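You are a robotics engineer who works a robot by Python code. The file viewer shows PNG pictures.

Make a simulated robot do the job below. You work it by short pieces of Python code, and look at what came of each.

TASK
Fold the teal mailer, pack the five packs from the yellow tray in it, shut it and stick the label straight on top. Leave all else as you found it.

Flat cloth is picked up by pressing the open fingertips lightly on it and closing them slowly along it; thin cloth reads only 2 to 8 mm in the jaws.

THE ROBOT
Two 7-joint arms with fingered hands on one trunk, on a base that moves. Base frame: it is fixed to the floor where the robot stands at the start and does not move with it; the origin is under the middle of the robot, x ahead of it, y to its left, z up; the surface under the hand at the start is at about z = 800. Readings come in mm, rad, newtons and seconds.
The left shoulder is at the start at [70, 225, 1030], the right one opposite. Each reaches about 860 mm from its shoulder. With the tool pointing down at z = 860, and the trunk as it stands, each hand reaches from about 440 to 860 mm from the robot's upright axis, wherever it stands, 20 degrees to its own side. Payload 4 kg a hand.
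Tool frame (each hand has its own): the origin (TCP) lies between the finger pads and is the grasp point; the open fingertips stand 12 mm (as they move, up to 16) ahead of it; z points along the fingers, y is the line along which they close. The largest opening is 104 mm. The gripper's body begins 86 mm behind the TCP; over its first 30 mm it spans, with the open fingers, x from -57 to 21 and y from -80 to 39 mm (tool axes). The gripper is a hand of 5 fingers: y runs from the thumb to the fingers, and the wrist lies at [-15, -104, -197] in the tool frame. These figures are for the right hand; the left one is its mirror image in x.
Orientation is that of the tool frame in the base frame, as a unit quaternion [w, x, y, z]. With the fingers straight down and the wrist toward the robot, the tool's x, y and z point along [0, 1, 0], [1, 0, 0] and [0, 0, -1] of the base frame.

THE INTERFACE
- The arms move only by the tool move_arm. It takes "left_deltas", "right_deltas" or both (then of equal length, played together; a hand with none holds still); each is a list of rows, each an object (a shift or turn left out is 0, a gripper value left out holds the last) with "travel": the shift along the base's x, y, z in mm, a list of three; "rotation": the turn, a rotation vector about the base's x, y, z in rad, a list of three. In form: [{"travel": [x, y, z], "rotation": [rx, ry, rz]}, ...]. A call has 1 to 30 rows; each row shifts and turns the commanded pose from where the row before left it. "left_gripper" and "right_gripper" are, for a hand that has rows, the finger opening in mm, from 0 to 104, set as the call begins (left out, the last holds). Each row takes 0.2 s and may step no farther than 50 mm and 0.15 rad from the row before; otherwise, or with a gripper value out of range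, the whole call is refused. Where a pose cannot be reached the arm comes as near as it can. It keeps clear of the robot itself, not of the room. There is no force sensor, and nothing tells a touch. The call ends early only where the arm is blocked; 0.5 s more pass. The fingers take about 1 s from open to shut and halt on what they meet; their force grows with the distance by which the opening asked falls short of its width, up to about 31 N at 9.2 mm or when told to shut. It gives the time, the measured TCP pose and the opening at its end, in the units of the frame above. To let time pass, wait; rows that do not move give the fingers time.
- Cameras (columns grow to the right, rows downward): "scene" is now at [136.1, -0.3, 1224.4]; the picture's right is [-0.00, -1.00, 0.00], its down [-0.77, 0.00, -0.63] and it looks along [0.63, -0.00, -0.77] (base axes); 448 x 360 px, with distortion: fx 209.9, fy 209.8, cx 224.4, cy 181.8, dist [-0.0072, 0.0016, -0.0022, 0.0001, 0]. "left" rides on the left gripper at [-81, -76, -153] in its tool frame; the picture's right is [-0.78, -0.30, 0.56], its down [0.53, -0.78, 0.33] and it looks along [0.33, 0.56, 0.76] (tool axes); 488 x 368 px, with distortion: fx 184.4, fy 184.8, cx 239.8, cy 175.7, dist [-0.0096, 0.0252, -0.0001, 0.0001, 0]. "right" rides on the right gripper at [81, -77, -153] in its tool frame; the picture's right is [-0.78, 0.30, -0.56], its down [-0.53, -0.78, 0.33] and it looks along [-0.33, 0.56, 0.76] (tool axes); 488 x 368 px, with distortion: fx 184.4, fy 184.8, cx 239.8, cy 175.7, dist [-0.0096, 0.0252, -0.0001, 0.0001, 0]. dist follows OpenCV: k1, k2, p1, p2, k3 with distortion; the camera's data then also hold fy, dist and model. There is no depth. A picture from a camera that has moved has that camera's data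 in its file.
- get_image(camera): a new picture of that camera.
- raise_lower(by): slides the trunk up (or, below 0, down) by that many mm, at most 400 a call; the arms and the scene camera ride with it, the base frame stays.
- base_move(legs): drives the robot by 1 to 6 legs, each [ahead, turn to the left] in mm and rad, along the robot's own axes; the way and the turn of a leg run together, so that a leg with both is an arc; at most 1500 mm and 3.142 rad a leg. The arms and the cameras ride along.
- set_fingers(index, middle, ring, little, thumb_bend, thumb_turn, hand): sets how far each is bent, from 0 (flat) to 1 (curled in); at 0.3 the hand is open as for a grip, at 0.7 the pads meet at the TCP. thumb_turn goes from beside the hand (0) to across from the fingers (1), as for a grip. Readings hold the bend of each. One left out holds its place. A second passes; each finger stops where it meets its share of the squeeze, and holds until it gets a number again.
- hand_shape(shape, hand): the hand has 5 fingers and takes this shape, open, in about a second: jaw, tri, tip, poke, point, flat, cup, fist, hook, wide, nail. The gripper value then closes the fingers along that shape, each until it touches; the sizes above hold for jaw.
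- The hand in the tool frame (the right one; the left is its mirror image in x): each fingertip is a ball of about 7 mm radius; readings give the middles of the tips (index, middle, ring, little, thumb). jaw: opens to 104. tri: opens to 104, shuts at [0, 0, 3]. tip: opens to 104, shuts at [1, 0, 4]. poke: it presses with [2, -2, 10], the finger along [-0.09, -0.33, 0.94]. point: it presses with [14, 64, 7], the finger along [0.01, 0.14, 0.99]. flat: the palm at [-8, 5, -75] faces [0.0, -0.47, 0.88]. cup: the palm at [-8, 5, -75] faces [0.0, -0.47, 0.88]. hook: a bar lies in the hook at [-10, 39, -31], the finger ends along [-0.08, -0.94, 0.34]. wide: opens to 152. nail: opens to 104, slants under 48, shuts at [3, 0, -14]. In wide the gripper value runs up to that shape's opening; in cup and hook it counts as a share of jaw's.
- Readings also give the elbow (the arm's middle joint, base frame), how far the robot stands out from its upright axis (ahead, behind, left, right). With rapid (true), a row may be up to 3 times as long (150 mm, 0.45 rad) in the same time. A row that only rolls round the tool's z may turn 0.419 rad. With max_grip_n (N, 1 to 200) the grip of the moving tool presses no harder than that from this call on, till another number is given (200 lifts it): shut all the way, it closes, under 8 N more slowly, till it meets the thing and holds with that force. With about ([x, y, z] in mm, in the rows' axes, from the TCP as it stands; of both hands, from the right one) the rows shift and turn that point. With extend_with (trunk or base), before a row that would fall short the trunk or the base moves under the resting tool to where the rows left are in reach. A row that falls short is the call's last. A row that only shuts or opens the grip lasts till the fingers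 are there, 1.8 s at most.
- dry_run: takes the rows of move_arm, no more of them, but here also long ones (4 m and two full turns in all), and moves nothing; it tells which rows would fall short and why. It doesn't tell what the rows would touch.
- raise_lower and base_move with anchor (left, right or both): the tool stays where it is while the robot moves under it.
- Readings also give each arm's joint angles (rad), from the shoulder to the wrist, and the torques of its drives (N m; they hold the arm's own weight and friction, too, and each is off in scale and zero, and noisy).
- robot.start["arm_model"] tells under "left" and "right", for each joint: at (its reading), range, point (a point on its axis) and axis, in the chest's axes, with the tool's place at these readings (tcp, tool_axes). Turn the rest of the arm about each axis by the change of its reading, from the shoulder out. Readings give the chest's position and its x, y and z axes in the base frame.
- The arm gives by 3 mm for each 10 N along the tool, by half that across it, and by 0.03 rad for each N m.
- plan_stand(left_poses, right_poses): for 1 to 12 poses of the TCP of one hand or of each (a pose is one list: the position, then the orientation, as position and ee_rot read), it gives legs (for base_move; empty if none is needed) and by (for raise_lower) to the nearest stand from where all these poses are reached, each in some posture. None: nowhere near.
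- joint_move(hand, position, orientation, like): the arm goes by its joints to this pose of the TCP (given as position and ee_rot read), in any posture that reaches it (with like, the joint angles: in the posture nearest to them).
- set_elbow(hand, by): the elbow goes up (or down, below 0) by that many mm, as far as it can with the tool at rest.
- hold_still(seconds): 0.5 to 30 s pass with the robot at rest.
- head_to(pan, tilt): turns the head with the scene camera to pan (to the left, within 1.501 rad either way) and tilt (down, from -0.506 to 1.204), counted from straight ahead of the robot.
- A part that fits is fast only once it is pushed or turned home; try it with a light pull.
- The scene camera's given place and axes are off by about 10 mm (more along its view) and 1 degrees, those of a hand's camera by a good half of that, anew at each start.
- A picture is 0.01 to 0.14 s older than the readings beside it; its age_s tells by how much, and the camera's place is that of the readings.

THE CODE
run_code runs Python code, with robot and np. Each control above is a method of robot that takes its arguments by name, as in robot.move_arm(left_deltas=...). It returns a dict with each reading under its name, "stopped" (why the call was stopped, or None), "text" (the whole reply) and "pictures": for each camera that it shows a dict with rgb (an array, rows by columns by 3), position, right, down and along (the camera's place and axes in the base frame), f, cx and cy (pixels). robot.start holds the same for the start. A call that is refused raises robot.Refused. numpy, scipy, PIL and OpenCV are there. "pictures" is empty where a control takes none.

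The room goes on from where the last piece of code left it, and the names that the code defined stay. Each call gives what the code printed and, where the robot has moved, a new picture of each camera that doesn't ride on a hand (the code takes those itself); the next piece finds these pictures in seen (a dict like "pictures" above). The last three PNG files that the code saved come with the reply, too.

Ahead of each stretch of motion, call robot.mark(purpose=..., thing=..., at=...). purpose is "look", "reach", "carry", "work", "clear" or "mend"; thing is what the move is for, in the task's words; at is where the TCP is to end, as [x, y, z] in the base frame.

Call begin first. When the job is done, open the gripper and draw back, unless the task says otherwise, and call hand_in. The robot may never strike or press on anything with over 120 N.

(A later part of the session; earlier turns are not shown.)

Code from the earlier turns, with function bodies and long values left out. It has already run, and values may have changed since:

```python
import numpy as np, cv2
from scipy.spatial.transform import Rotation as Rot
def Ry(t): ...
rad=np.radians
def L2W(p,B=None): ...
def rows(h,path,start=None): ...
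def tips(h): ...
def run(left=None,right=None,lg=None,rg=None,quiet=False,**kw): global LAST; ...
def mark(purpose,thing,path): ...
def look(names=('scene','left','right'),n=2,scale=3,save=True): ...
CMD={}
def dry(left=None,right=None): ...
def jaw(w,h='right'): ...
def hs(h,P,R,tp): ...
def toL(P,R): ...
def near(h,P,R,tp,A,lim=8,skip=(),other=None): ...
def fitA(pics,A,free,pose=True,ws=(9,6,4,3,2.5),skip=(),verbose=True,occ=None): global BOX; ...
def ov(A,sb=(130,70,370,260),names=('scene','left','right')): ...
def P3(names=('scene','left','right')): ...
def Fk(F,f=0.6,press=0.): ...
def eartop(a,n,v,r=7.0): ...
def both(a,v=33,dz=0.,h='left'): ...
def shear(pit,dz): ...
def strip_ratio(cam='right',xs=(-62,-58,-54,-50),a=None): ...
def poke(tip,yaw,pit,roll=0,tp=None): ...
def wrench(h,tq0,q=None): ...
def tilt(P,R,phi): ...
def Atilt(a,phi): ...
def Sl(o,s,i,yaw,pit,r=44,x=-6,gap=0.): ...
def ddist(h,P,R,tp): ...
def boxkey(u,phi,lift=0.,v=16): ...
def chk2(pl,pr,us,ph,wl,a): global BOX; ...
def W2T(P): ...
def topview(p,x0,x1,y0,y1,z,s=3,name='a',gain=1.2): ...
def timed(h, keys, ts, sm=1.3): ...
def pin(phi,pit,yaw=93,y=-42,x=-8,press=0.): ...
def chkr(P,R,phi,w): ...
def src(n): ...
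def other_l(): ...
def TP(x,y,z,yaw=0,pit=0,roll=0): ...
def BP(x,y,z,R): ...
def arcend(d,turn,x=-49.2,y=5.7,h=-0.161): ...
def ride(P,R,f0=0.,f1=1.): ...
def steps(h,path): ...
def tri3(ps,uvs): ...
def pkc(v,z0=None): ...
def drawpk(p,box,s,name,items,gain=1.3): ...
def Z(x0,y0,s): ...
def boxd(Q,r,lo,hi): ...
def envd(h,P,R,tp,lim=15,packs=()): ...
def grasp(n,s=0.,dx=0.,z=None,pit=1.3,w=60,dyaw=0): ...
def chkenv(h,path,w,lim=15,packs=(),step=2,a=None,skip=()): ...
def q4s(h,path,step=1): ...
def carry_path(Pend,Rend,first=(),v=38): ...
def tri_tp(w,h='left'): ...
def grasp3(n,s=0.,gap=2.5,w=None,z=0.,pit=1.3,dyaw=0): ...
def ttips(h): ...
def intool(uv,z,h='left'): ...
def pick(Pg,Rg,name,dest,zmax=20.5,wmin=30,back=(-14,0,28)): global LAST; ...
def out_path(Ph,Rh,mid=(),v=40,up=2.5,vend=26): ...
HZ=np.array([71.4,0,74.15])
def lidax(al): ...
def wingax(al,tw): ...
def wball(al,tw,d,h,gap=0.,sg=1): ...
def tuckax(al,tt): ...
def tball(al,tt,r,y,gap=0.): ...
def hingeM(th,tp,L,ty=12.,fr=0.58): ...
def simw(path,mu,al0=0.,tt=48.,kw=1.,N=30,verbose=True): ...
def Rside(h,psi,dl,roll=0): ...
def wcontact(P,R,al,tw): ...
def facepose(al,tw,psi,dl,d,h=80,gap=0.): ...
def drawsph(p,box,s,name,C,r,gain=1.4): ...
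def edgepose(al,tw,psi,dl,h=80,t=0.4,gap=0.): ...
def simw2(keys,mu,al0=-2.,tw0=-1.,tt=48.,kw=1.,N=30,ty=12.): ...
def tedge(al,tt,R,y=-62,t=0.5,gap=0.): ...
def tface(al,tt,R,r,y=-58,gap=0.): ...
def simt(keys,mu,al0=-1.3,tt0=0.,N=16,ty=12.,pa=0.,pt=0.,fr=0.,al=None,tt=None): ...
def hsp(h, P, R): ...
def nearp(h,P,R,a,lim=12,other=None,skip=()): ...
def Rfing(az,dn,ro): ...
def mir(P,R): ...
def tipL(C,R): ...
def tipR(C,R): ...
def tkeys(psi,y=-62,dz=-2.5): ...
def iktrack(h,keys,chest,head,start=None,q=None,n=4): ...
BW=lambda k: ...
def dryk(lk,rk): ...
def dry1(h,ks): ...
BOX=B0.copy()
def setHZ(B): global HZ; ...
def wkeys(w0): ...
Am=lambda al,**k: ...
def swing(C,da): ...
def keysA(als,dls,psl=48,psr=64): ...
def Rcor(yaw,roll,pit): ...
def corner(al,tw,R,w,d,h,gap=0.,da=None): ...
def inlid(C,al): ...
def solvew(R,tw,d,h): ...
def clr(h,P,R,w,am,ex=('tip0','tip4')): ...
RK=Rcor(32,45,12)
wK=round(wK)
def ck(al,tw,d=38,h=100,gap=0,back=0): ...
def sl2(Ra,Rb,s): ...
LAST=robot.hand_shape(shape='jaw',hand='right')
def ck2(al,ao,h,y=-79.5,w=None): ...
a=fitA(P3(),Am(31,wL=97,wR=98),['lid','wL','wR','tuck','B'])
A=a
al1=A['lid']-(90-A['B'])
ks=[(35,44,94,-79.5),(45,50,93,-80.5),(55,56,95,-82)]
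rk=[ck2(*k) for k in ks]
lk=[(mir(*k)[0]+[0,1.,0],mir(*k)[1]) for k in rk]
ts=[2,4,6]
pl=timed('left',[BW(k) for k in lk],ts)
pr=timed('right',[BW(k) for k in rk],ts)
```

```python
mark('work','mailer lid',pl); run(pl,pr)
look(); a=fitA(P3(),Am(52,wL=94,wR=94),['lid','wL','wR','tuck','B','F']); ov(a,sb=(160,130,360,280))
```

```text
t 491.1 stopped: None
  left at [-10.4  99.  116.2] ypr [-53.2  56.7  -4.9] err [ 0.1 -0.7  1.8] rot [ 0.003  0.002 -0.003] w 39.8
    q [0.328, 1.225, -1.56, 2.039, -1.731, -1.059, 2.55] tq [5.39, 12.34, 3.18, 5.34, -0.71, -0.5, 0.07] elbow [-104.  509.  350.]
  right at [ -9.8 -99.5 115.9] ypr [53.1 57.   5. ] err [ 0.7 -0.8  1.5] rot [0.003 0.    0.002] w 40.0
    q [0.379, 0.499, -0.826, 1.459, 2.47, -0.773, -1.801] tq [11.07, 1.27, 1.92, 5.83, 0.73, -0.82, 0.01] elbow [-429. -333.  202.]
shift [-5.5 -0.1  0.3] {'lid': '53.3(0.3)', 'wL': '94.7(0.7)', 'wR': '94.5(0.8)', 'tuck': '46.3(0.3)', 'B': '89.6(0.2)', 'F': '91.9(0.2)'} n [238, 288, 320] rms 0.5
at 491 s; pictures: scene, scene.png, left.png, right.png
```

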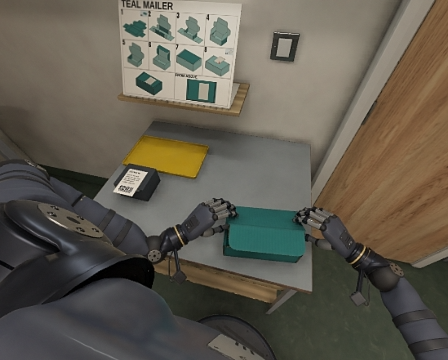

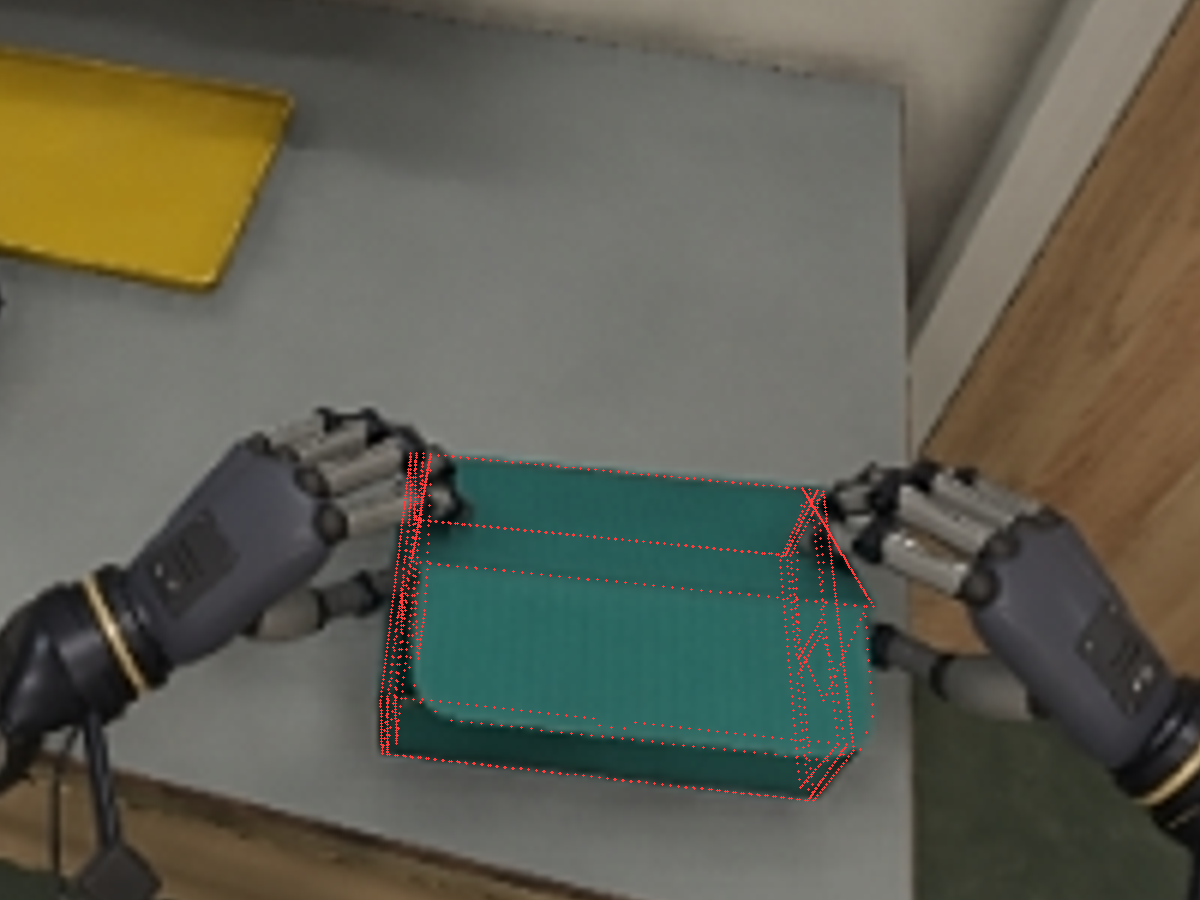

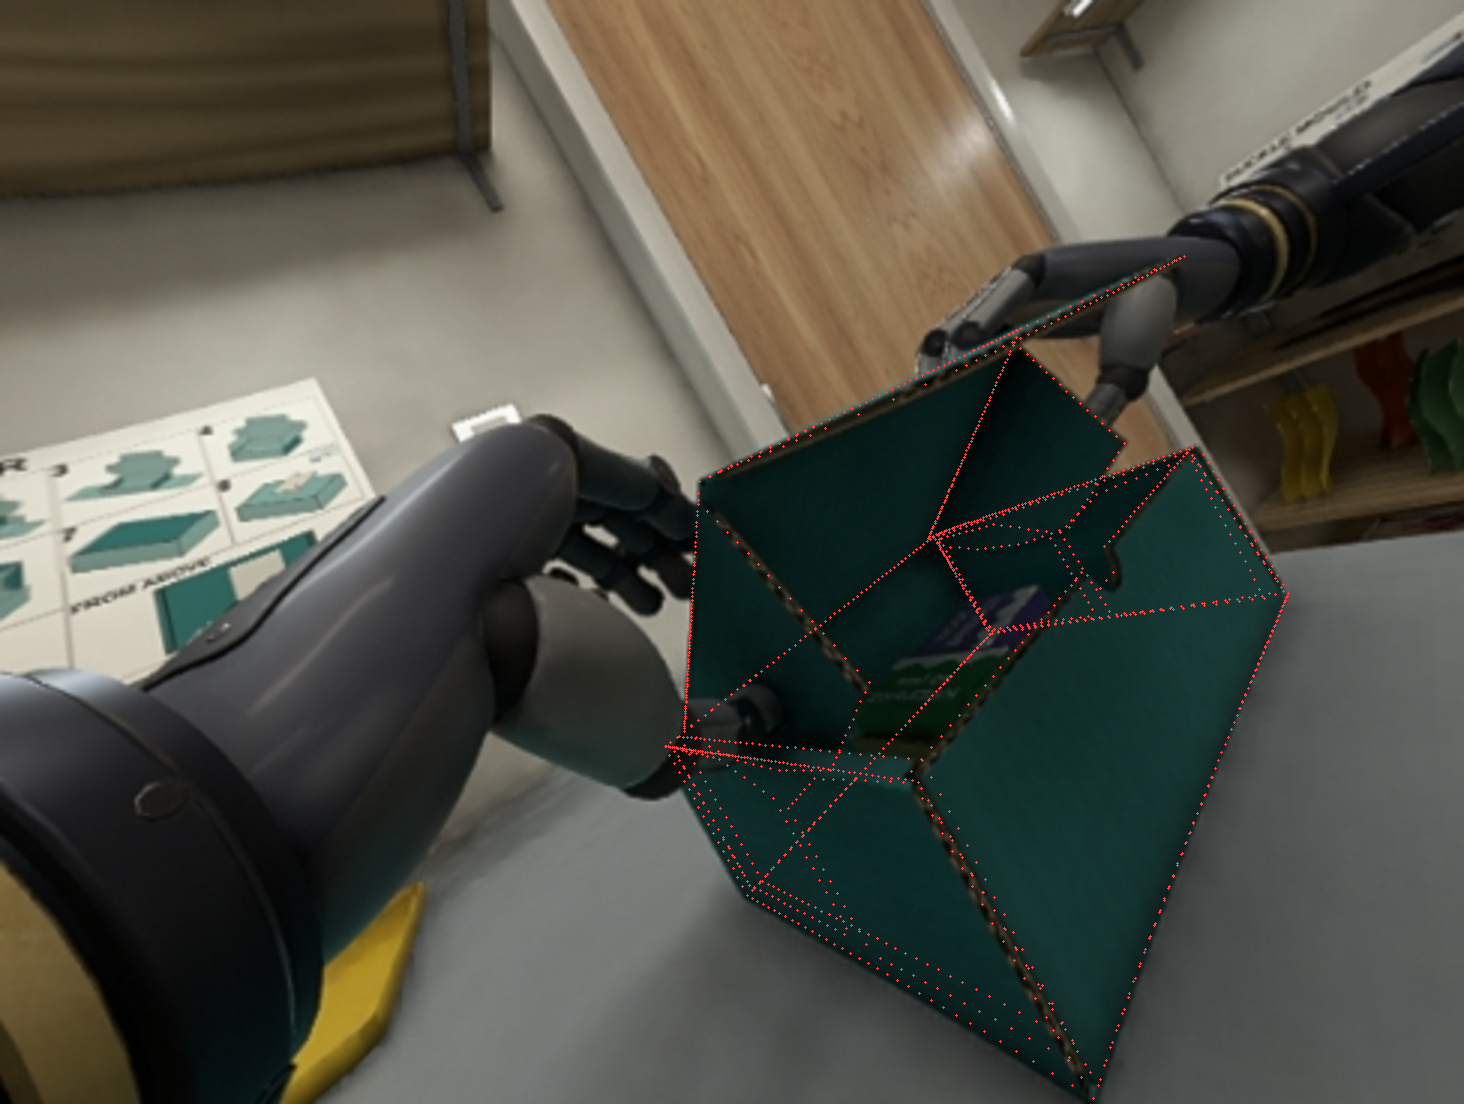

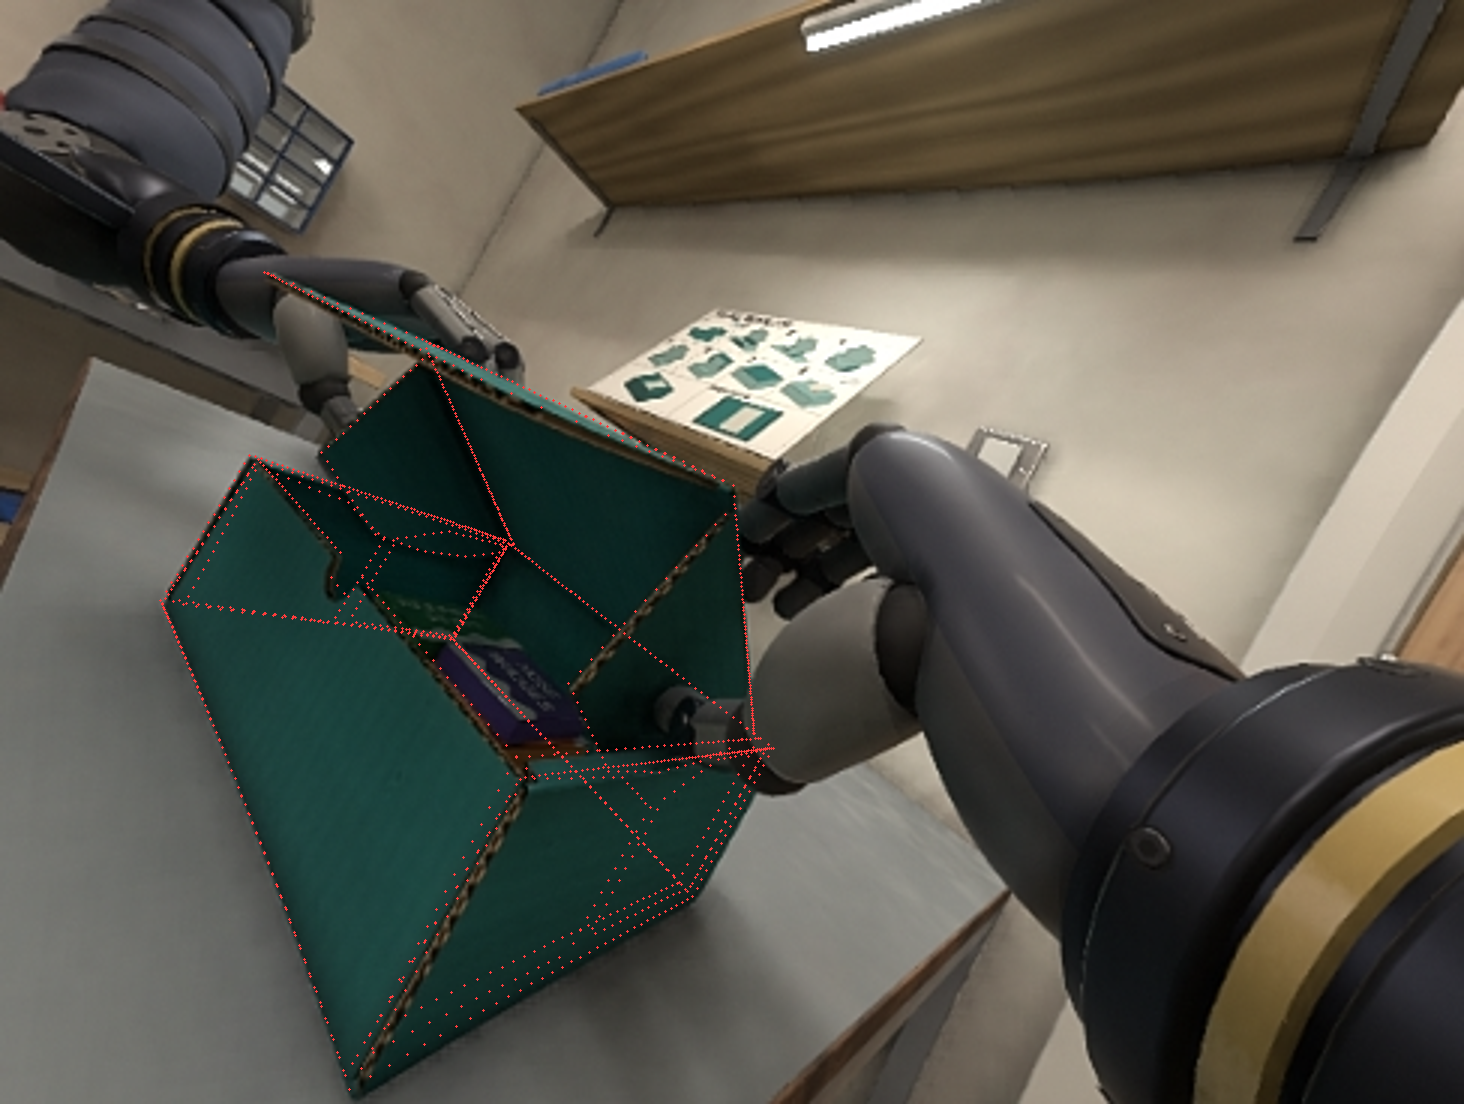

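```python
A=a; setHZ(A['B']); al1=A['lid']-(90-A['B']); print(al1,HZ,W2T(L2W((-72,113,0))))
wT=42
def tk(al,tt,r,pit,gap=0.,y=-5,yaw=22,roll=0,w=None):
    R=Rcor(yaw,roll,pit); return tball(al,tt,r,y,gap+0.5)-R@jaw(w or wT,'right')[4],R
oth=hs('left',*toL(*CMD['left']),np.array(LAST['left_fingertips']))
KT=[(53,46,48,20,12),(53,46,48,20,0),(53.5,65,46.5,26,0),(54,88,44.5,34,0),(54,109,43,42,0),(60,110,43,47,0),(67,108,43,53,0)]
for k in KT:
    p=tk(*k); am=Am(k[0],tuck=k[1]); print(k,p[0].round(),inlid(jaw(wT,'right')@p[1].T+p[0],k[0])[:2].round().tolist(),clr('right',*p,wT,am),near('right',*p,jaw(wT,'right'),am,8,(),oth))
PRc,RRc=toL(*CMD['right']); p0=tk(*KT[0])
rk=[(PRc+[-3,-14,14],sl2(RRc,p0[1],0.05)),(np.array([-22,-112,165.]),sl2(RRc,p0[1],0.35)),(np.array([-50,-50,197.]),sl2(RRc,p0[1],0.8)),p0]+[tk(*k) for k in KT[1:5]]
ts=[1.5,4,7,9.5,11,13,15,17.5]
pr=timed('right',[BW(k) for k in rk],ts); print(steps('right',pr))
for i,r in enumerate(pr[:12]): print(i,toL(*r)[0].round(),near('right',*toL(*r),jaw(wT,'right'),A,14,(),oth))
dry(None,pr+[BW(tk(*k)) for k in KT[5:]])
```

```text
52.90805078089096 [71.891  0.    74.148] [ 38.928 271.983   0.5  ]
(53, 46, 48, 20, 12) [-66.   5. 183.] [[23.0, 21.0, 161.0], [27.0, 5.0, 155.0]] (23.0, 'lid~tip1') []
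(53, 46, 48, 20, 0) [-64.   5. 171.] [[15.0, 21.0, 152.0], [19.0, 5.0, 147.0]] (11.4, 'tuck~tip_ip') ['tuck~tip4 -0']
(53.5, 65, 46.5, 26, 0) [-62.   4. 157.] [[8.0, 20.0, 145.0], [12.0, 4.0, 139.0]] (3.4, 'tuck~tip1') ['lid~tip0 1', 'tuck~tip4 -0']
(54, 88, 44.5, 34, 0) [-54.   3. 145.] [[5.0, 18.0, 134.0], [9.0, 3.0, 128.0]] (1.0, 'lid~tip1') ['lid~tip0 -3', 'tuck~tip0 -1']
(54, 109, 43, 42, 0) [-43.   2. 139.] [[9.0, 17.0, 125.0], [12.0, 1.0, 119.0]] (4.3, 'lid~tip1') ['lid~tip0 0', 'tuck~tip4 -0']
(60, 110, 43, 47, 0) [-48.   2. 126.] [[9.0, 15.0, 124.0], [12.0, -0.0, 117.0]] (4.2, 'lid~tip1') ['lid~tip0 1', 'tuck~tip4 -0']
(67, 108, 43, 53, 0) [-55.   1. 111.] [[9.0, 14.0, 124.0], [12.0, -2.0, 118.0]] (3.8, 'lid~tip1') ['F~tip4 4', 'lid~tip0 1', 'tuck~tip4 -0']
(25.1, 0.123)
0 [  -6. -102.  118.] ['lid~tip0 2', 'wR~tip4 5', 'oR~tip4 10', 'sR~tip4 10', 'iR~tip4 11']
1 [  -9. -110.  128.] ['lid~tip0 8', 'wR~tip0 10']
2 [ -13. -112.  141.] []
3 [ -19. -112.  155.] ['wR~tip4 14']
4 [ -25. -104.  169.] ['lid~tip4 8', 'tuck~tip4 11', 'wR~tip4 6']
5 [-35. -84. 179.] ['lid~tip4 5', 'tuck~tip4 -4', 'wR~tip4 13']
6 [-44. -63. 190.] ['tuck~tip4 10']
7 [-52. -42. 194.] []
8 [-59. -20. 190.] []
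9 [-64.  -1. 184.] ['tuck~tip4 12']
10 [-65.   5. 177.] ['tuck~tip4 5']
11 [-64.   5. 169.] ['lid~tip0 9', 'tuck~tip4 -3']
dry 21 rows: every row is in reach
at 491 s; pictures: scene
```

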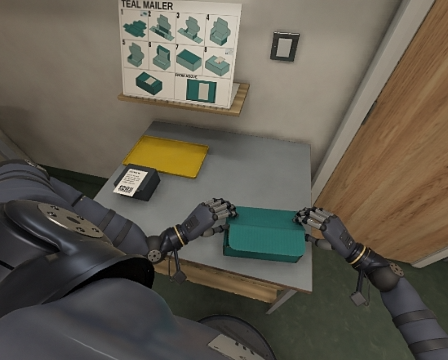

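```python
wT=48
def tk2(al,tt,r,g,gap=0.,**kw):
    ps=np.arange(0,75,1.); xs=[]
    for p_ in ps:
        P,R=tk(al,tt,r,p_,gap,**kw); xs.append(inlid(jaw(kw.get('w',wT),'right')[0]@R.T+P,al)[0,0])
    xs=np.array(xs); i=xs.argmin(); p_=np.interp(8.2+g,xs[i:],ps[i:]); return tk(al,tt,r,p_,gap,**kw),p_
KT=[(53,46,46,24,13),(53,46,46,14,0),(53.5,65,45,9,0),(54,88,43.5,5,0),(54,109,42,1,0),(60,110,41,0,0),(66,108,40,0,0)]
KK=[]
for k in KT:
    p,pi_=tk2(*k); KK.append(p); am=Am(k[0],tuck=k[1]); print(k,round(pi_),p[0].round(),inlid(jaw(wT,'right')@p[1].T+p[0],k[0])[:2].round().tolist(),near('right',*p,jaw(wT,'right'),am,8,(),oth))
p0=KK[0]
rk=[(PRc+[-3,-16,14],sl2(RRc,p0[1],0.05)),(np.array([-20,-118,178.]),sl2(RRc,p0[1],0.35)),(np.array([-48,-62,208.]),sl2(RRc,p0[1],0.8))]+KK[:5]
ts=[1.5,4.2,7,9.5,11,13,15,17.5]
pr=timed('right',[BW(k) for k in rk],ts); print(steps('right',pr))
for i,r in enumerate(pr[:12]): print(i,toL(*r)[0].round(),near('right',*toL(*r),jaw(wT,'right'),A,14,(),oth))
dry(None,pr+[BW(k) for k in KK[5:]])
```

```text
(53, 46, 46, 24, 13) 24 [-62.   5. 187.] [[32.0, 22.0, 161.0], [36.0, 7.0, 155.0]] []
(53, 46, 46, 14, 0) 22 [-60.   6. 174.] [[22.0, 22.0, 150.0], [26.0, 7.0, 144.0]] ['tuck~tip4 -0']
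(53.5, 65, 45, 9, 0) 32 [-60.   5. 162.] [[17.0, 21.0, 148.0], [21.0, 5.0, 142.0]] ['tuck~tip4 -0']
(54, 88, 43.5, 5, 0) 38 [-53.   4. 149.] [[13.0, 19.0, 136.0], [17.0, 4.0, 130.0]] ['lid~tip0 5', 'tuck~tip4 -0']
(54, 109, 42, 1, 0) 27 [-36.   5. 135.] [[9.0, 22.0, 110.0], [13.0, 6.0, 104.0]] ['lid~tip0 1', 'tuck~tip4 -0']
(60, 110, 41, 0, 0) 28 [-40.   5. 122.] [[8.0, 21.0, 105.0], [11.0, 6.0, 99.0]] ['lid~tip0 0', 'tuck~tip4 -0']
(66, 108, 40, 0, 0) 32 [-44.   5. 111.] [[8.0, 21.0, 105.0], [11.0, 5.0, 99.0]] ['lid~tip0 0', 'tuck~tip4 -0']
(28.3, 0.124)
0 [  -6. -103.  118.] ['lid~tip0 4', 'wR~tip4 6', 'oR~tip4 7', 'sR~tip4 7', 'iR~tip4 9']
1 [  -9. -112.  128.] ['lid~tip0 11', 'wR~tip0 13']
2 [ -12. -116.  144.] []
3 [ -16. -117.  162.] []
4 [ -22. -113.  179.] []
5 [-31. -95. 190.] ['lid~tip4 8', 'tuck~tip4 7']
6 [-41. -75. 201.] []
7 [-50. -52. 204.] []
8 [-56. -26. 197.] []
9 [-61.  -2. 189.] ['tuck~tip4 14']
10 [-61.   6. 180.] ['tuck~tip4 6']
11 [-60.   5. 172.] ['tuck~tip4 -3']
dry 21 rows: every row is in reach
at 491 s; pictures: scene
```

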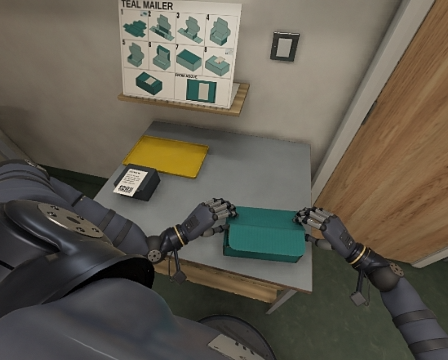

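```python
KT=[(53,46,46,22,13),(53,46,46,24,0),(53.5,65,45,29,0),(54,88,43.5,32,0),(54,109,42,32,0)]
KK=[tk(*k) for k in KT]; p0=KK[0]
rk=[(PRc+[-3,-16,15],sl2(RRc,p0[1],0.05)),(np.array([-20,-120,186.]),sl2(RRc,p0[1],0.35)),(np.array([-48,-62,210.]),sl2(RRc,p0[1],0.8))]+KK
ts=[1.5,4.2,7,9.5,11,13,15,17.5]
pr=timed('right',[BW(k) for k in rk],ts); print(steps('right',pr))
bad=[(i,near('right',*toL(*r),jaw(wT,'right'),A,7,(),oth)) for i,r in enumerate(pr[1:10])]; print([b for b in bad if b[1]])
mark('work','mailer tuck flap',pr); run(None,pr,rg=wT)
look(); a=fitA(P3(),Am(54,wL=92,wR=88,tuck=106),['lid','wL','tuck','B','F']); ov(a,sb=(160,130,360,280))
```

```text
(28.7, 0.127)
[]
t 496.0 stopped: None
  right at [-37.    4.1 139.6] ypr [22.1 31.9  0. ] err [ 0.7 -0.5  2.1] rot [-0.     0.003  0.002] w 47.8
    q [0.099, 0.278, -0.901, 2.122, 0.049, -0.768, 0.22] tq [6.79, -3.36, 0.96, 6.04, 0.06, 1.06, -0.04] elbow [-465. -233.  156.]
shift [23.3 -0.1  2.5] {'lid': '60.0(0.4)', 'wL': '94.7(1.1)', 'tuck': '76.5(0.5)', 'B': '90.2(0.3)', 'F': '69.3(0.4)'} n [212, 233, 166] rms 0.56
at 496 s; pictures: scene, scene.png, left.png, right.png
```

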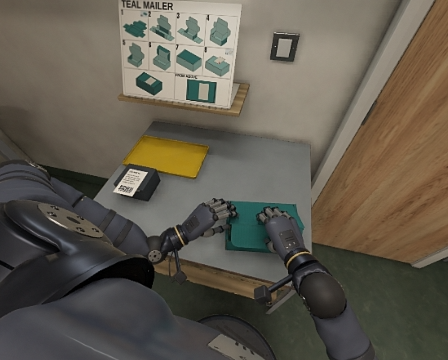

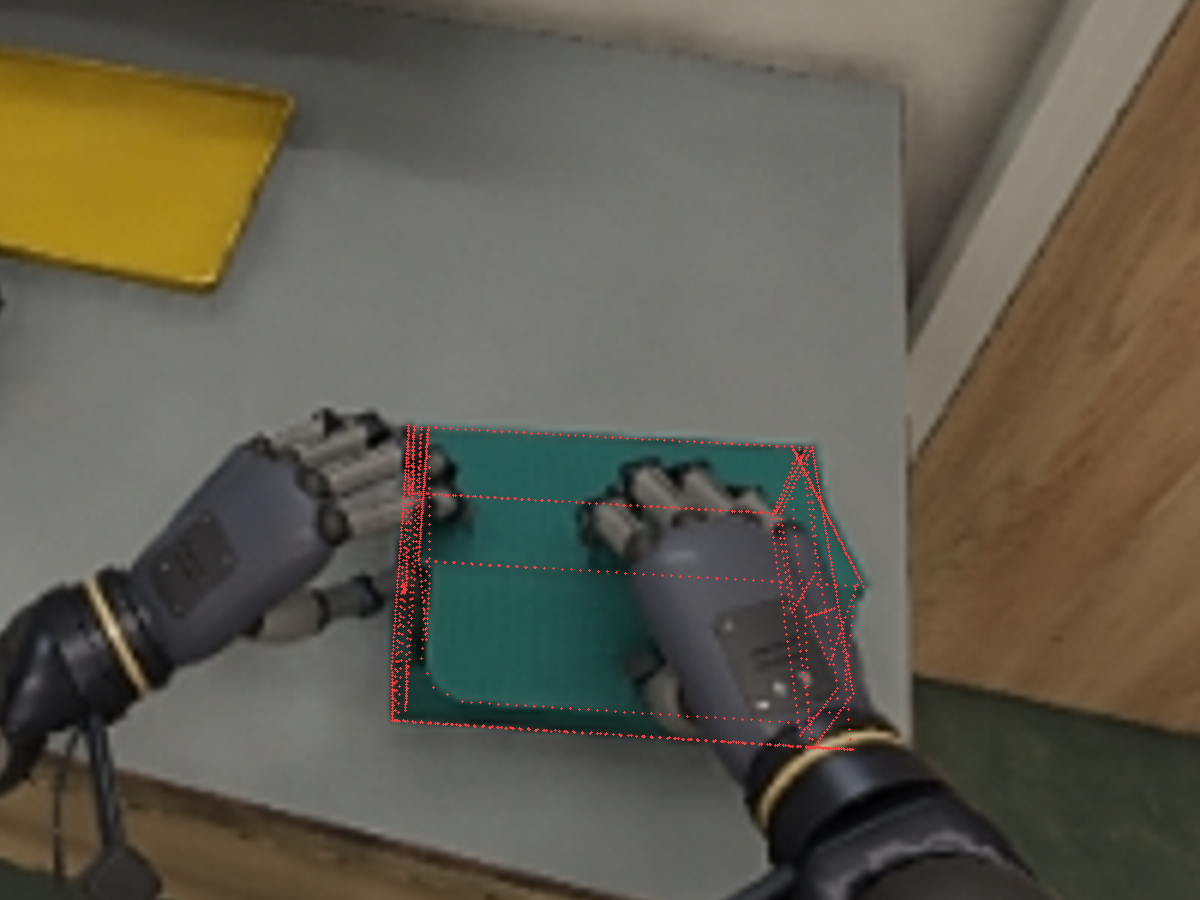

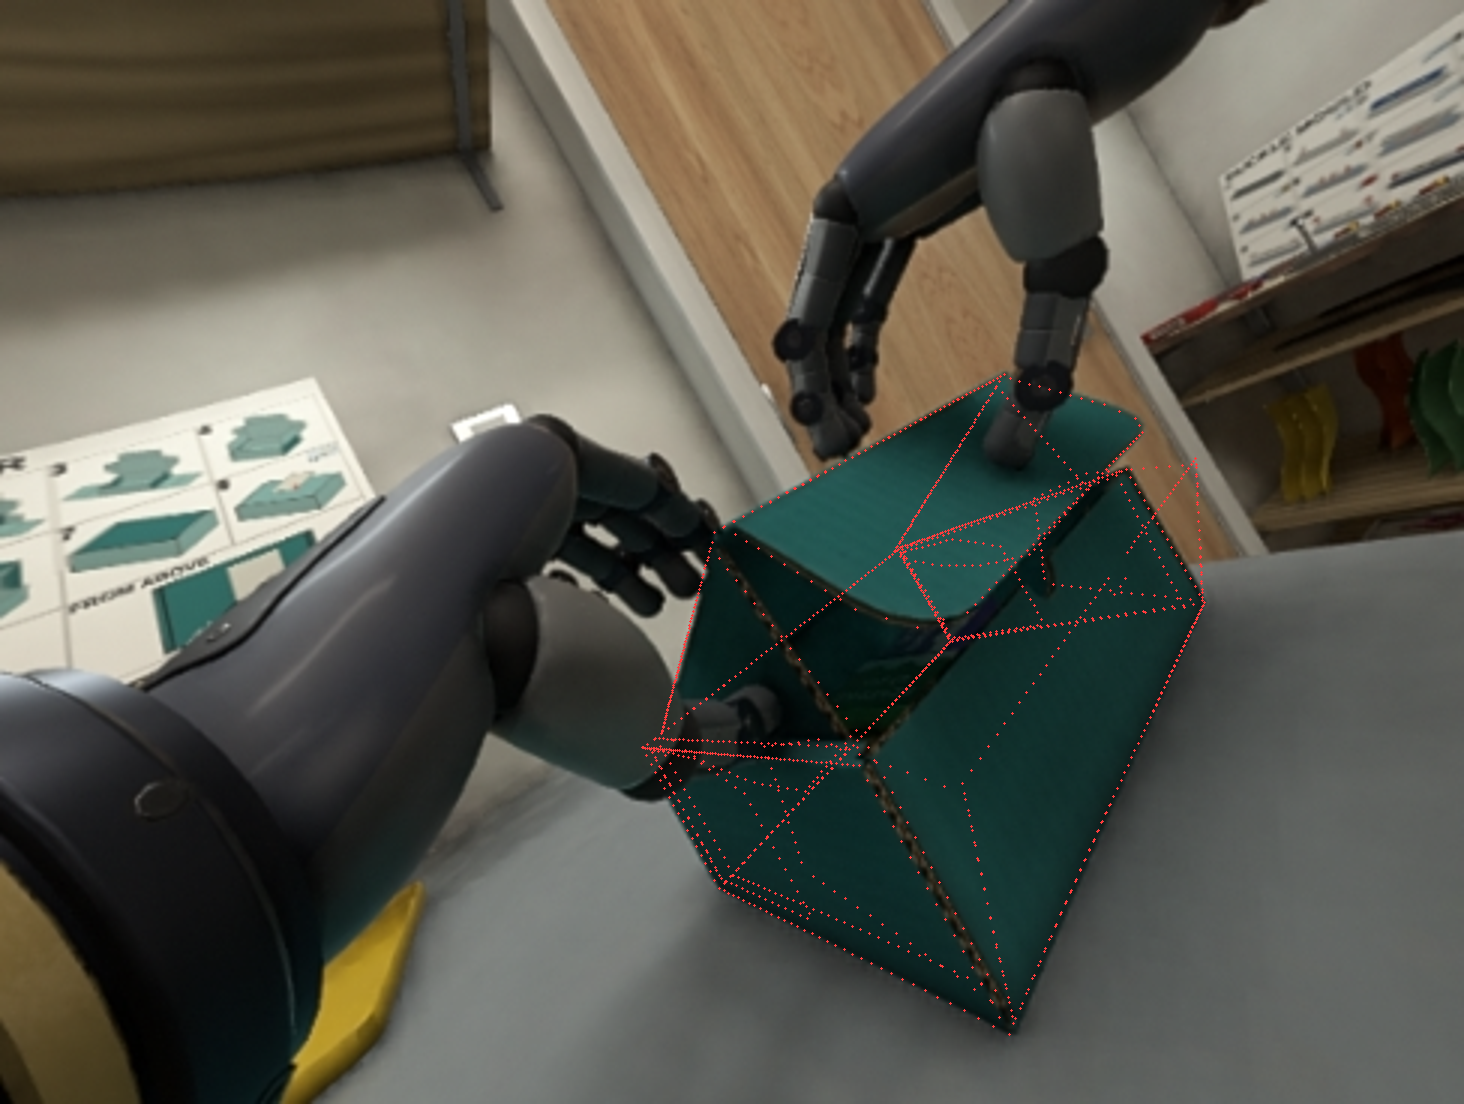

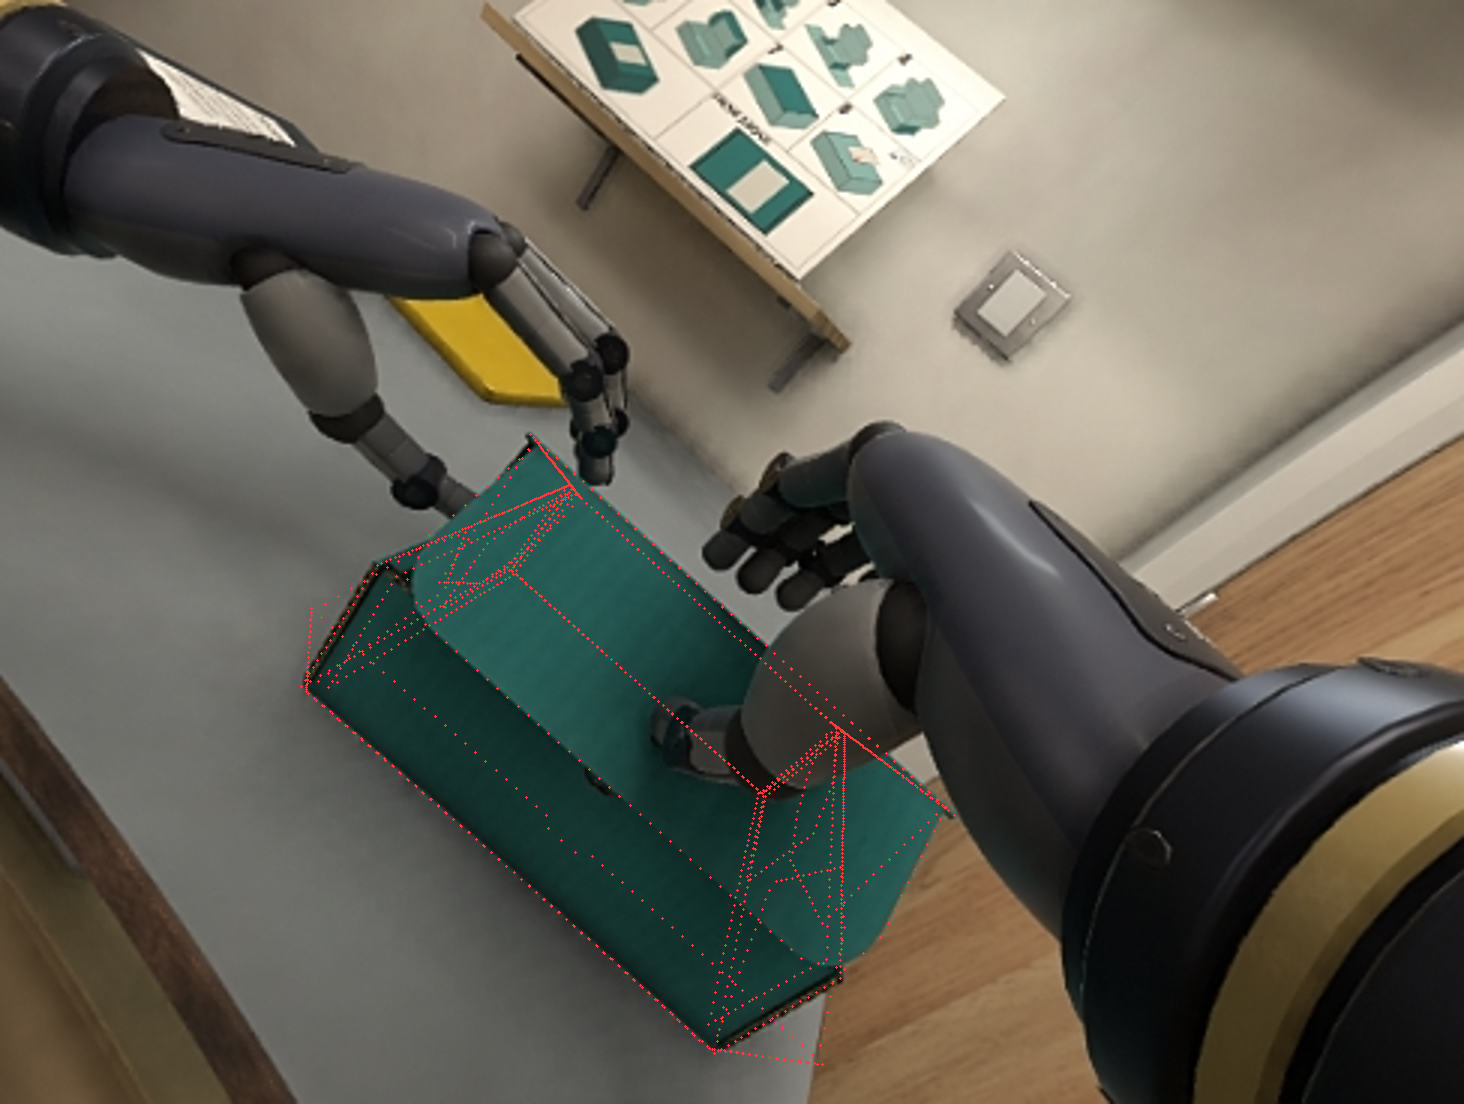

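```python
a=fitA(P3(),dict(a,F=92.2),['lid','wL','tuck','B']); A=a; setHZ(A['B']); al1=A['lid']-(90-A['B']); print(al1,HZ,BOX)
def intuck(C,al,tt): H,v,m=tuckax(al,tt); D=np.array(C)-H; return np.round([D@v,-D@m,C[1]],1)
print('thumb r,off,y',intuck(tips('right')[4],al1,A['tuck']),'idx',inlid(tips('right')[0],al1).round(),'left',inlid(tips('left'),al1).round()[[0,4]])
def bs(yaw,roll,pit,w,y,z=60,gap=0.):
    R=Rcor(yaw,roll,pit); return mir(np.array([71.4+1.15+7+gap,-y,z])-R@jaw(w,'right')[0],R)
res=[]
for yaw in (40,50,60,70,80):
  for roll in (-15,0,15,30):
    for pit in (0,10,20,30,40):
      for w in (60,80,104):
        for y in (35,50,65):
          p=bs(yaw,roll,pit,w,y); C,r,nm=hs('left',*p,jaw(w,'left'))
          if (C[:,2]-r).min()<14: continue
          c=clr('left',*p,w,Am(54,wL=88,wR=88,tuck=100),('tip0','dip0'))
          if c[0]>4: res.append((y,Rot.from_matrix(p[1]@toL(*CMD['left'])[1].T).magnitude().round(2),yaw,roll,pit,w,c,clr('left',*p,w,Am(54),('tip0',))))
res.sort(key=lambda x:(x[0],x[1]))
for y in (35,50,65): print(*[r for r in res if r[0]==y][:10],sep='\n')
```

```text
shift [-0.8  0.  -0.1] {'lid': '60.7(0.3)', 'wL': '95.5(1.1)', 'tuck': '76.5(0.5)', 'B': '89.5(0.3)'} n [188, 298, 164] rms 0.5
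60.16167368725025 [72.037  0.    74.147] [ 492.561 -130.483  800.5      0.007]
thumb r,off,y [40.4  8.6 -1.9] idx [[ 15.  22. 132.]] left [[  9.  82. 107.]
 [-38. 109.  97.]]
Traceback (most recent call last):
  File "code311", line 15, in <module>
    if c[0]>4: res.append((y,Rot.from_matrix(p[1]@toL(*CMD['left'])[1].T).magnitude().round(2),yaw,roll,pit,w,c,clr('left',*p,w,Am(54),('tip0',))))
                             ^^^^^^^^^^^^^^^^^^^^^^^^^^^^^^^^^^^^^^^^^^^^^^^^^^^^^^^^^^^^^^
AttributeError: 'float' object has no attribute 'round'
at 496 s; pictures: none, as the robot has not moved
```

```python
res=[]; RLc=toL(*CMD['left'])[1]
for yaw in (40,50,60,70,80):
  for roll in (-15,0,15,30):
    for pit in (0,10,20,30,40):
      for w in (60,80,104):
        for y in (35,50,65):
          p=bs(yaw,roll,pit,w,y); C,r,nm=hs('left',*p,jaw(w,'left'))
          if (C[:,2]-r).min()<14: continue
          c=clr('left',*p,w,Am(54,wL=88,wR=88,tuck=100),('tip0','dip0'))
          if c[0]>4: res.append((y,round(Rot.from_matrix(p[1]@RLc.T).magnitude(),2),yaw,roll,pit,w,c,clr('left',*p,w,Am(54),('tip0',))))
res.sort(key=lambda x:(x[0],x[1]))
for y in (35,50,65): print(*[r for r in res if r[0]==y][:10],sep='\n')
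```

```text
(35, 0.85, 60, 15, 10, 104, (5.3, 'lid~mid0'), (-1.2, 'B~dip0'))
(35, 0.87, 70, 30, 20, 104, (6.7, 'B~mid0'), (1.7, 'lid~dip0'))
(35, 0.91, 70, 15, 10, 104, (6.0, 'lid~mid0'), (-0.7, 'lid~dip0'))
(35, 0.94, 60, 30, 10, 104, (7.9, 'lid~mid0'), (2.1, 'lid~dip0'))
(35, 0.97, 80, 30, 20, 104, (8.5, 'B~mid0'), (2.7, 'lid~dip0'))
(35, 0.99, 50, 15, 0, 104, (6.1, 'sL~tip_ip'), (0.1, 'lid~dip0'))
(35, 0.99, 80, 15, 10, 80, (5.6, 'oL~tip4'), (0.5, 'lid~dip0'))
(35, 0.99, 80, 15, 10, 104, (6.7, 'lid~mid0'), (-0.4, 'B~dip0'))
(35, 1.02, 60, 15, 0, 104, (7.3, 'lid~mid0'), (0.2, 'lid~dip0'))
(35, 1.02, 70, 30, 10, 104, (9.3, 'lid~mid0'), (2.8, 'B~dip0'))
(50, 0.68, 60, 15, 20, 80, (4.5, 'oL~tip4'), (-0.3, 'lid~dip0'))
(50, 0.75, 70, 15, 20, 80, (6.7, 'lid~mid0'), (-0.1, 'B~dip0'))
(50, 0.8, 60, 30, 20, 104, (4.9, 'lid~mid0'), (0.6, 'lid~dip0'))
(50, 0.82, 50, 15, 10, 104, (4.6, 'lid~mid0'), (-1.6, 'lid~dip0'))
(50, 0.83, 60, 0, 10, 80, (4.2, 'lid~mid0'), (-2.5, 'B~dip0'))
(50, 0.84, 80, 15, 20, 80, (7.2, 'lid~mid0'), (0.1, 'lid~dip0'))
(50, 0.85, 60, 15, 10, 80, (7.8, 'B~mid0'), (1.0, 'lid~dip0'))
(50, 0.85, 60, 15, 10, 104, (5.3, 'lid~mid0'), (-1.2, 'B~dip0'))
(50, 0.87, 70, 30, 20, 80, (8.6, 'oL~tip4'), (3.5, 'B~dip0'))
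(50, 0.87, 70, 30, 20, 104, (6.7, 'B~mid0'), (1.7, 'lid~dip0'))
(65, 0.66, 50, 15, 20, 80, (5.6, 'lid~mid0'), (-0.6, 'B~dip0'))
(65, 0.66, 60, 0, 20, 60, (4.1, 'lid~mid0'), (-2.4, 'lid~dip0'))
(65, 0.68, 60, 15, 20, 60, (4.3, 'oL~tip4'), (1.1, 'lid~dip0'))
(65, 0.68, 60, 15, 20, 80, (6.1, 'lid~mid0'), (-0.3, 'lid~dip0'))
(65, 0.7, 80, 15, 30, 60, (7.0, 'oL~tip4'), (0.1, 'B~dip0'))
(65, 0.75, 70, 15, 20, 60, (7.9, 'B~mid0'), (0.8, 'B~dip0'))
(65, 0.75, 70, 15, 20, 80, (6.7, 'lid~mid0'), (-0.1, 'B~dip0'))
(65, 0.76, 50, 30, 20, 80, (5.0, 'oL~tip4'), (2.3, 'B~dip0'))
(65, 0.8, 60, 30, 20, 80, (8.9, 'B~mid0'), (3.0, 'lid~dip0'))
(65, 0.8, 60, 30, 20, 104, (4.9, 'lid~mid0'), (0.6, 'lid~dip0'))
at 496 s; pictures: none, as the robot has not moved
```

```python
wB=84; BS=lambda gap,z=60,y=50:bs(68,26,20,wB,y,z,gap)
PLc,RLc=toL(*CMD['left']); pB=BS(-0.5); print(PLc,pB[0])
lk=[(PLc+[2,14,14],sl2(RLc,pB[1],0.12)),(BS(-12,104,78)[0]+[0,0,4],sl2(RLc,pB[1],0.7)),BS(12,84,56),BS(8,62),pB]
ts=[1.5,5,7,8.5,10]
pl=timed('left',[BW(k) for k in lk],ts); print(steps('left',pl))
oth=hs('right',*toL(*CMD['right']),np.array(LAST['right_fingertips']))
for i,l in enumerate(pl): print(i,toL(*l)[0].round(),near('left',*toL(*l),jaw(min(wB,40+20*i),'left'),A,9,(),oth),envd('left',*l,jaw(wB,'left'),30))
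KT=[(58,88,39.6,33,0,-2),(56,100,38.8,34,0,-2),(55.5,110,38.2,35,0,-2)]
for k in KT:
    p=tk(*k); am=Am(k[0],tuck=k[1]); print(k,p[0].round(),inlid(jaw(wT,'right')@p[1].T+p[0],k[0])[:2].round().tolist(),near('right',*p,jaw(wT,'right'),am,8,(),hs('left',*pB,jaw(wB,'left'))))
print(toL(*CMD['right'])[0])
dry(pl,None)
```

```text
[-22.63  100.94  114.429] [60.998 93.136 45.127]
(22.5, 0.135)
0 [-22. 105. 118.] ['lid~tip0 4', 'wL~tip4 8'] []
1 [-19. 113. 125.] [] []
2 [ -4. 116. 120.] [] []
3 [ 16. 118. 110.] [] []
4 [ 36. 120. 100.] [] []
5 [ 53. 117.  89.] [] []
6 [ 66. 106.  77.] [] []
7 [72. 98. 64.] [] []
8 [70. 94. 51.] ['B~tip0 7'] []
9 [65. 93. 46.] ['B~tip0 3', 'lid~dip0 5'] []
10 [61. 93. 45.] ['B~tip0 -1', 'lid~dip0 2'] []
11 [61. 93. 45.] ['B~tip0 -1', 'lid~dip0 2'] []
(58, 88, 39.6, 33, 0, -2) [-52.   7. 139.] [[14.0, 23.0, 127.0], [17.0, 8.0, 121.0]] ['lid~tip0 6', 'tuck~tip4 -0']
(56, 100, 38.8, 34, 0, -2) [-44.   7. 140.] [[15.0, 23.0, 122.0], [18.0, 8.0, 116.0]] ['lid~tip0 6', 'tuck~tip4 0']
(55.5, 110, 38.2, 35, 0, -2) [-38.   7. 139.] [[16.0, 23.0, 117.0], [20.0, 7.0, 111.0]] ['lid~tip0 8', 'tuck~tip4 -0']
[-59.858   7.209 137.457]
dry 12 rows: left hand would fall short: row 5, 6, 7, 8 (row 5: joint 7 at its end (1 is at the shoulder); short by 17.0 mm and 0.105 rad; another posture of the arm reaches the last pose; with extend_with the robot looks for a place from which the rows are in reach)
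at 496 s; pictures: scene
```

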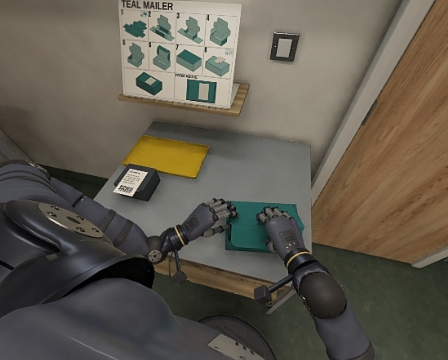

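```python
def okdry(h,path):
    r=robot.dry_run(**{h+'_deltas':rows(h,path)}); return 'every row is in reach' in r['text']
def pathB(yaw,roll,pit,w,y):
    B_=lambda gap,z=60,yy=y:bs(yaw,roll,pit,w,yy,z,gap); pB=B_(-0.5)
    lk=[(PLc+[2,14,14],sl2(RLc,pB[1],0.12)),(B_(-12,108,78)[0],sl2(RLc,pB[1],0.7)),B_(12,84,y+6),B_(8,62),pB]
    return timed('left',[BW(k) for k in lk],[1.5,5,7,8.5,10]),pB
res=[]
for yaw in (30,40,50,60,70,80,90):
  for roll in (0,15,30,45):
    for pit in (0,10,20,30):
      for w,y in ((104,50),(80,55),(80,65),(60,70)):
          p=bs(yaw,roll,pit,w,y); C,r,nm=hs('left',*p,jaw(w,'left'))
          if (C[:,2]-r).min()<14: continue
          c=clr('left',*p,w,Am(54,wL=88,wR=88,tuck=100),('tip0','dip0')); c2=clr('left',*p,w,Am(54),('tip0',))
          if c[0]>4 and c2[0]>-1.5: res.append((y,yaw,roll,pit,w,c[0],c2[0])); break
print(len(res))
good=[]
for y,yaw,roll,pit,w,c,c2 in res:
    if okdry('left',pathB(yaw,roll,pit,w,y)[0]): good.append((y,yaw,roll,pit,w,c,c2))
print(*good,sep='\n')
```

```text
63
(65, 40, 0, 0, 80, 5.8, 0.5)
(50, 40, 15, 0, 104, 6.6, -0.1)
(65, 40, 15, 10, 80, 4.9, 1.1)
(50, 40, 30, 0, 104, 8.2, 2.4)
(50, 40, 45, 0, 104, 7.3, 4.6)
(55, 50, 0, 0, 80, 5.8, -0.4)
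(70, 50, 0, 10, 60, 5.7, -0.3)
(50, 50, 15, 0, 104, 6.9, 0.1)
(55, 50, 15, 10, 80, 6.1, 1.1)
(65, 50, 15, 20, 80, 5.6, -0.6)
(50, 50, 30, 0, 104, 9.3, 3.0)
(50, 50, 30, 10, 104, 6.5, 1.3)
(65, 50, 30, 20, 80, 5.0, 2.3)
(55, 60, 0, 0, 80, 5.1, -1.3)
(70, 60, 0, 10, 60, 5.1, -1.2)
(50, 60, 15, 0, 104, 7.3, 0.2)
(50, 60, 15, 10, 104, 5.3, -1.2)
(55, 60, 15, 20, 80, 6.1, -0.3)
(70, 70, 0, 0, 60, 4.3, -1.3)
at 496 s; pictures: scene
```

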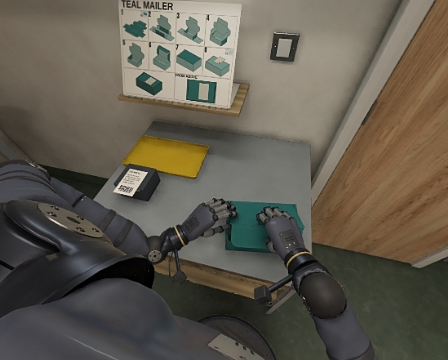

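```python
wB=92; pl,pB=pathB(50,22,10,wB,52); print(steps('left',pl))
bad=[(i,near('left',*toL(*l),jaw(min(wB,40+20*i),'left'),A,6,(),oth),envd('left',*l,jaw(wB,'left'),25)) for i,l in enumerate(pl)]; print([b for b in bad if b[1] or b[2]])
ok=okdry('left',pl); print(ok)
if ok:
    mark('reach','mailer back wall',pl); run(pl,None,lg=wB)
    pr=timed('right',[BW(tk(*k)) for k in KT],[1.5,3,4.5]); mark('work','mailer tuck flap',pr); run(None,pr)
    look(); a=fitA(P3(),Am(56,wL=88,wR=88,tuck=104),['lid','tuck','B']); ov(a,sb=(160,130,360,280))
```

```text
(19.4, 0.141)
[(0, ['lid~tip0 4'], []), (9, ['B~tip0 3', 'lid~dip0 4'], []), (10, ['B~tip0 -1', 'lid~dip0 1'], []), (11, ['B~tip0 -1', 'lid~dip0 1'], [])]
True
t 499.1 stopped: None
  left at [47.6 93.1 52. ] ypr [-49.8  10.1 -22.1] err [-0.4 -1.  -0.1] rot [-0.002  0.     0.004] w 90.5
    q [1.084, 1.223, -1.906, 1.911, -0.288, -0.152, 1.976] tq [10.03, 4.91, 6.23, 3.96, -0.38, 0.72, -0.09] elbow [-34. 484. 408.]
t 500.8 stopped: None
  right at [-38.4   5.6 138.5] ypr [21.8 34.6  0.3] err [-0.4 -1.6 -0.1] rot [ 0.002  0.008 -0.004] w 47.4
    q [0.164, 0.286, -0.909, 2.047, 0.124, -0.667, 0.202] tq [8.99, -3.14, 1.23, 6.24, 0.04, 1.34, -0.09] elbow [-481. -223.  156.]
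shift [ 2.8 -0.7  1.9] {'lid': '57.7(0.3)', 'tuck': '103.0(0.2)', 'B': '89.4(0.2)'} n [293, 202, 189] rms 0.51
at 501 s; pictures: scene, scene.png, left.png, right.png
```

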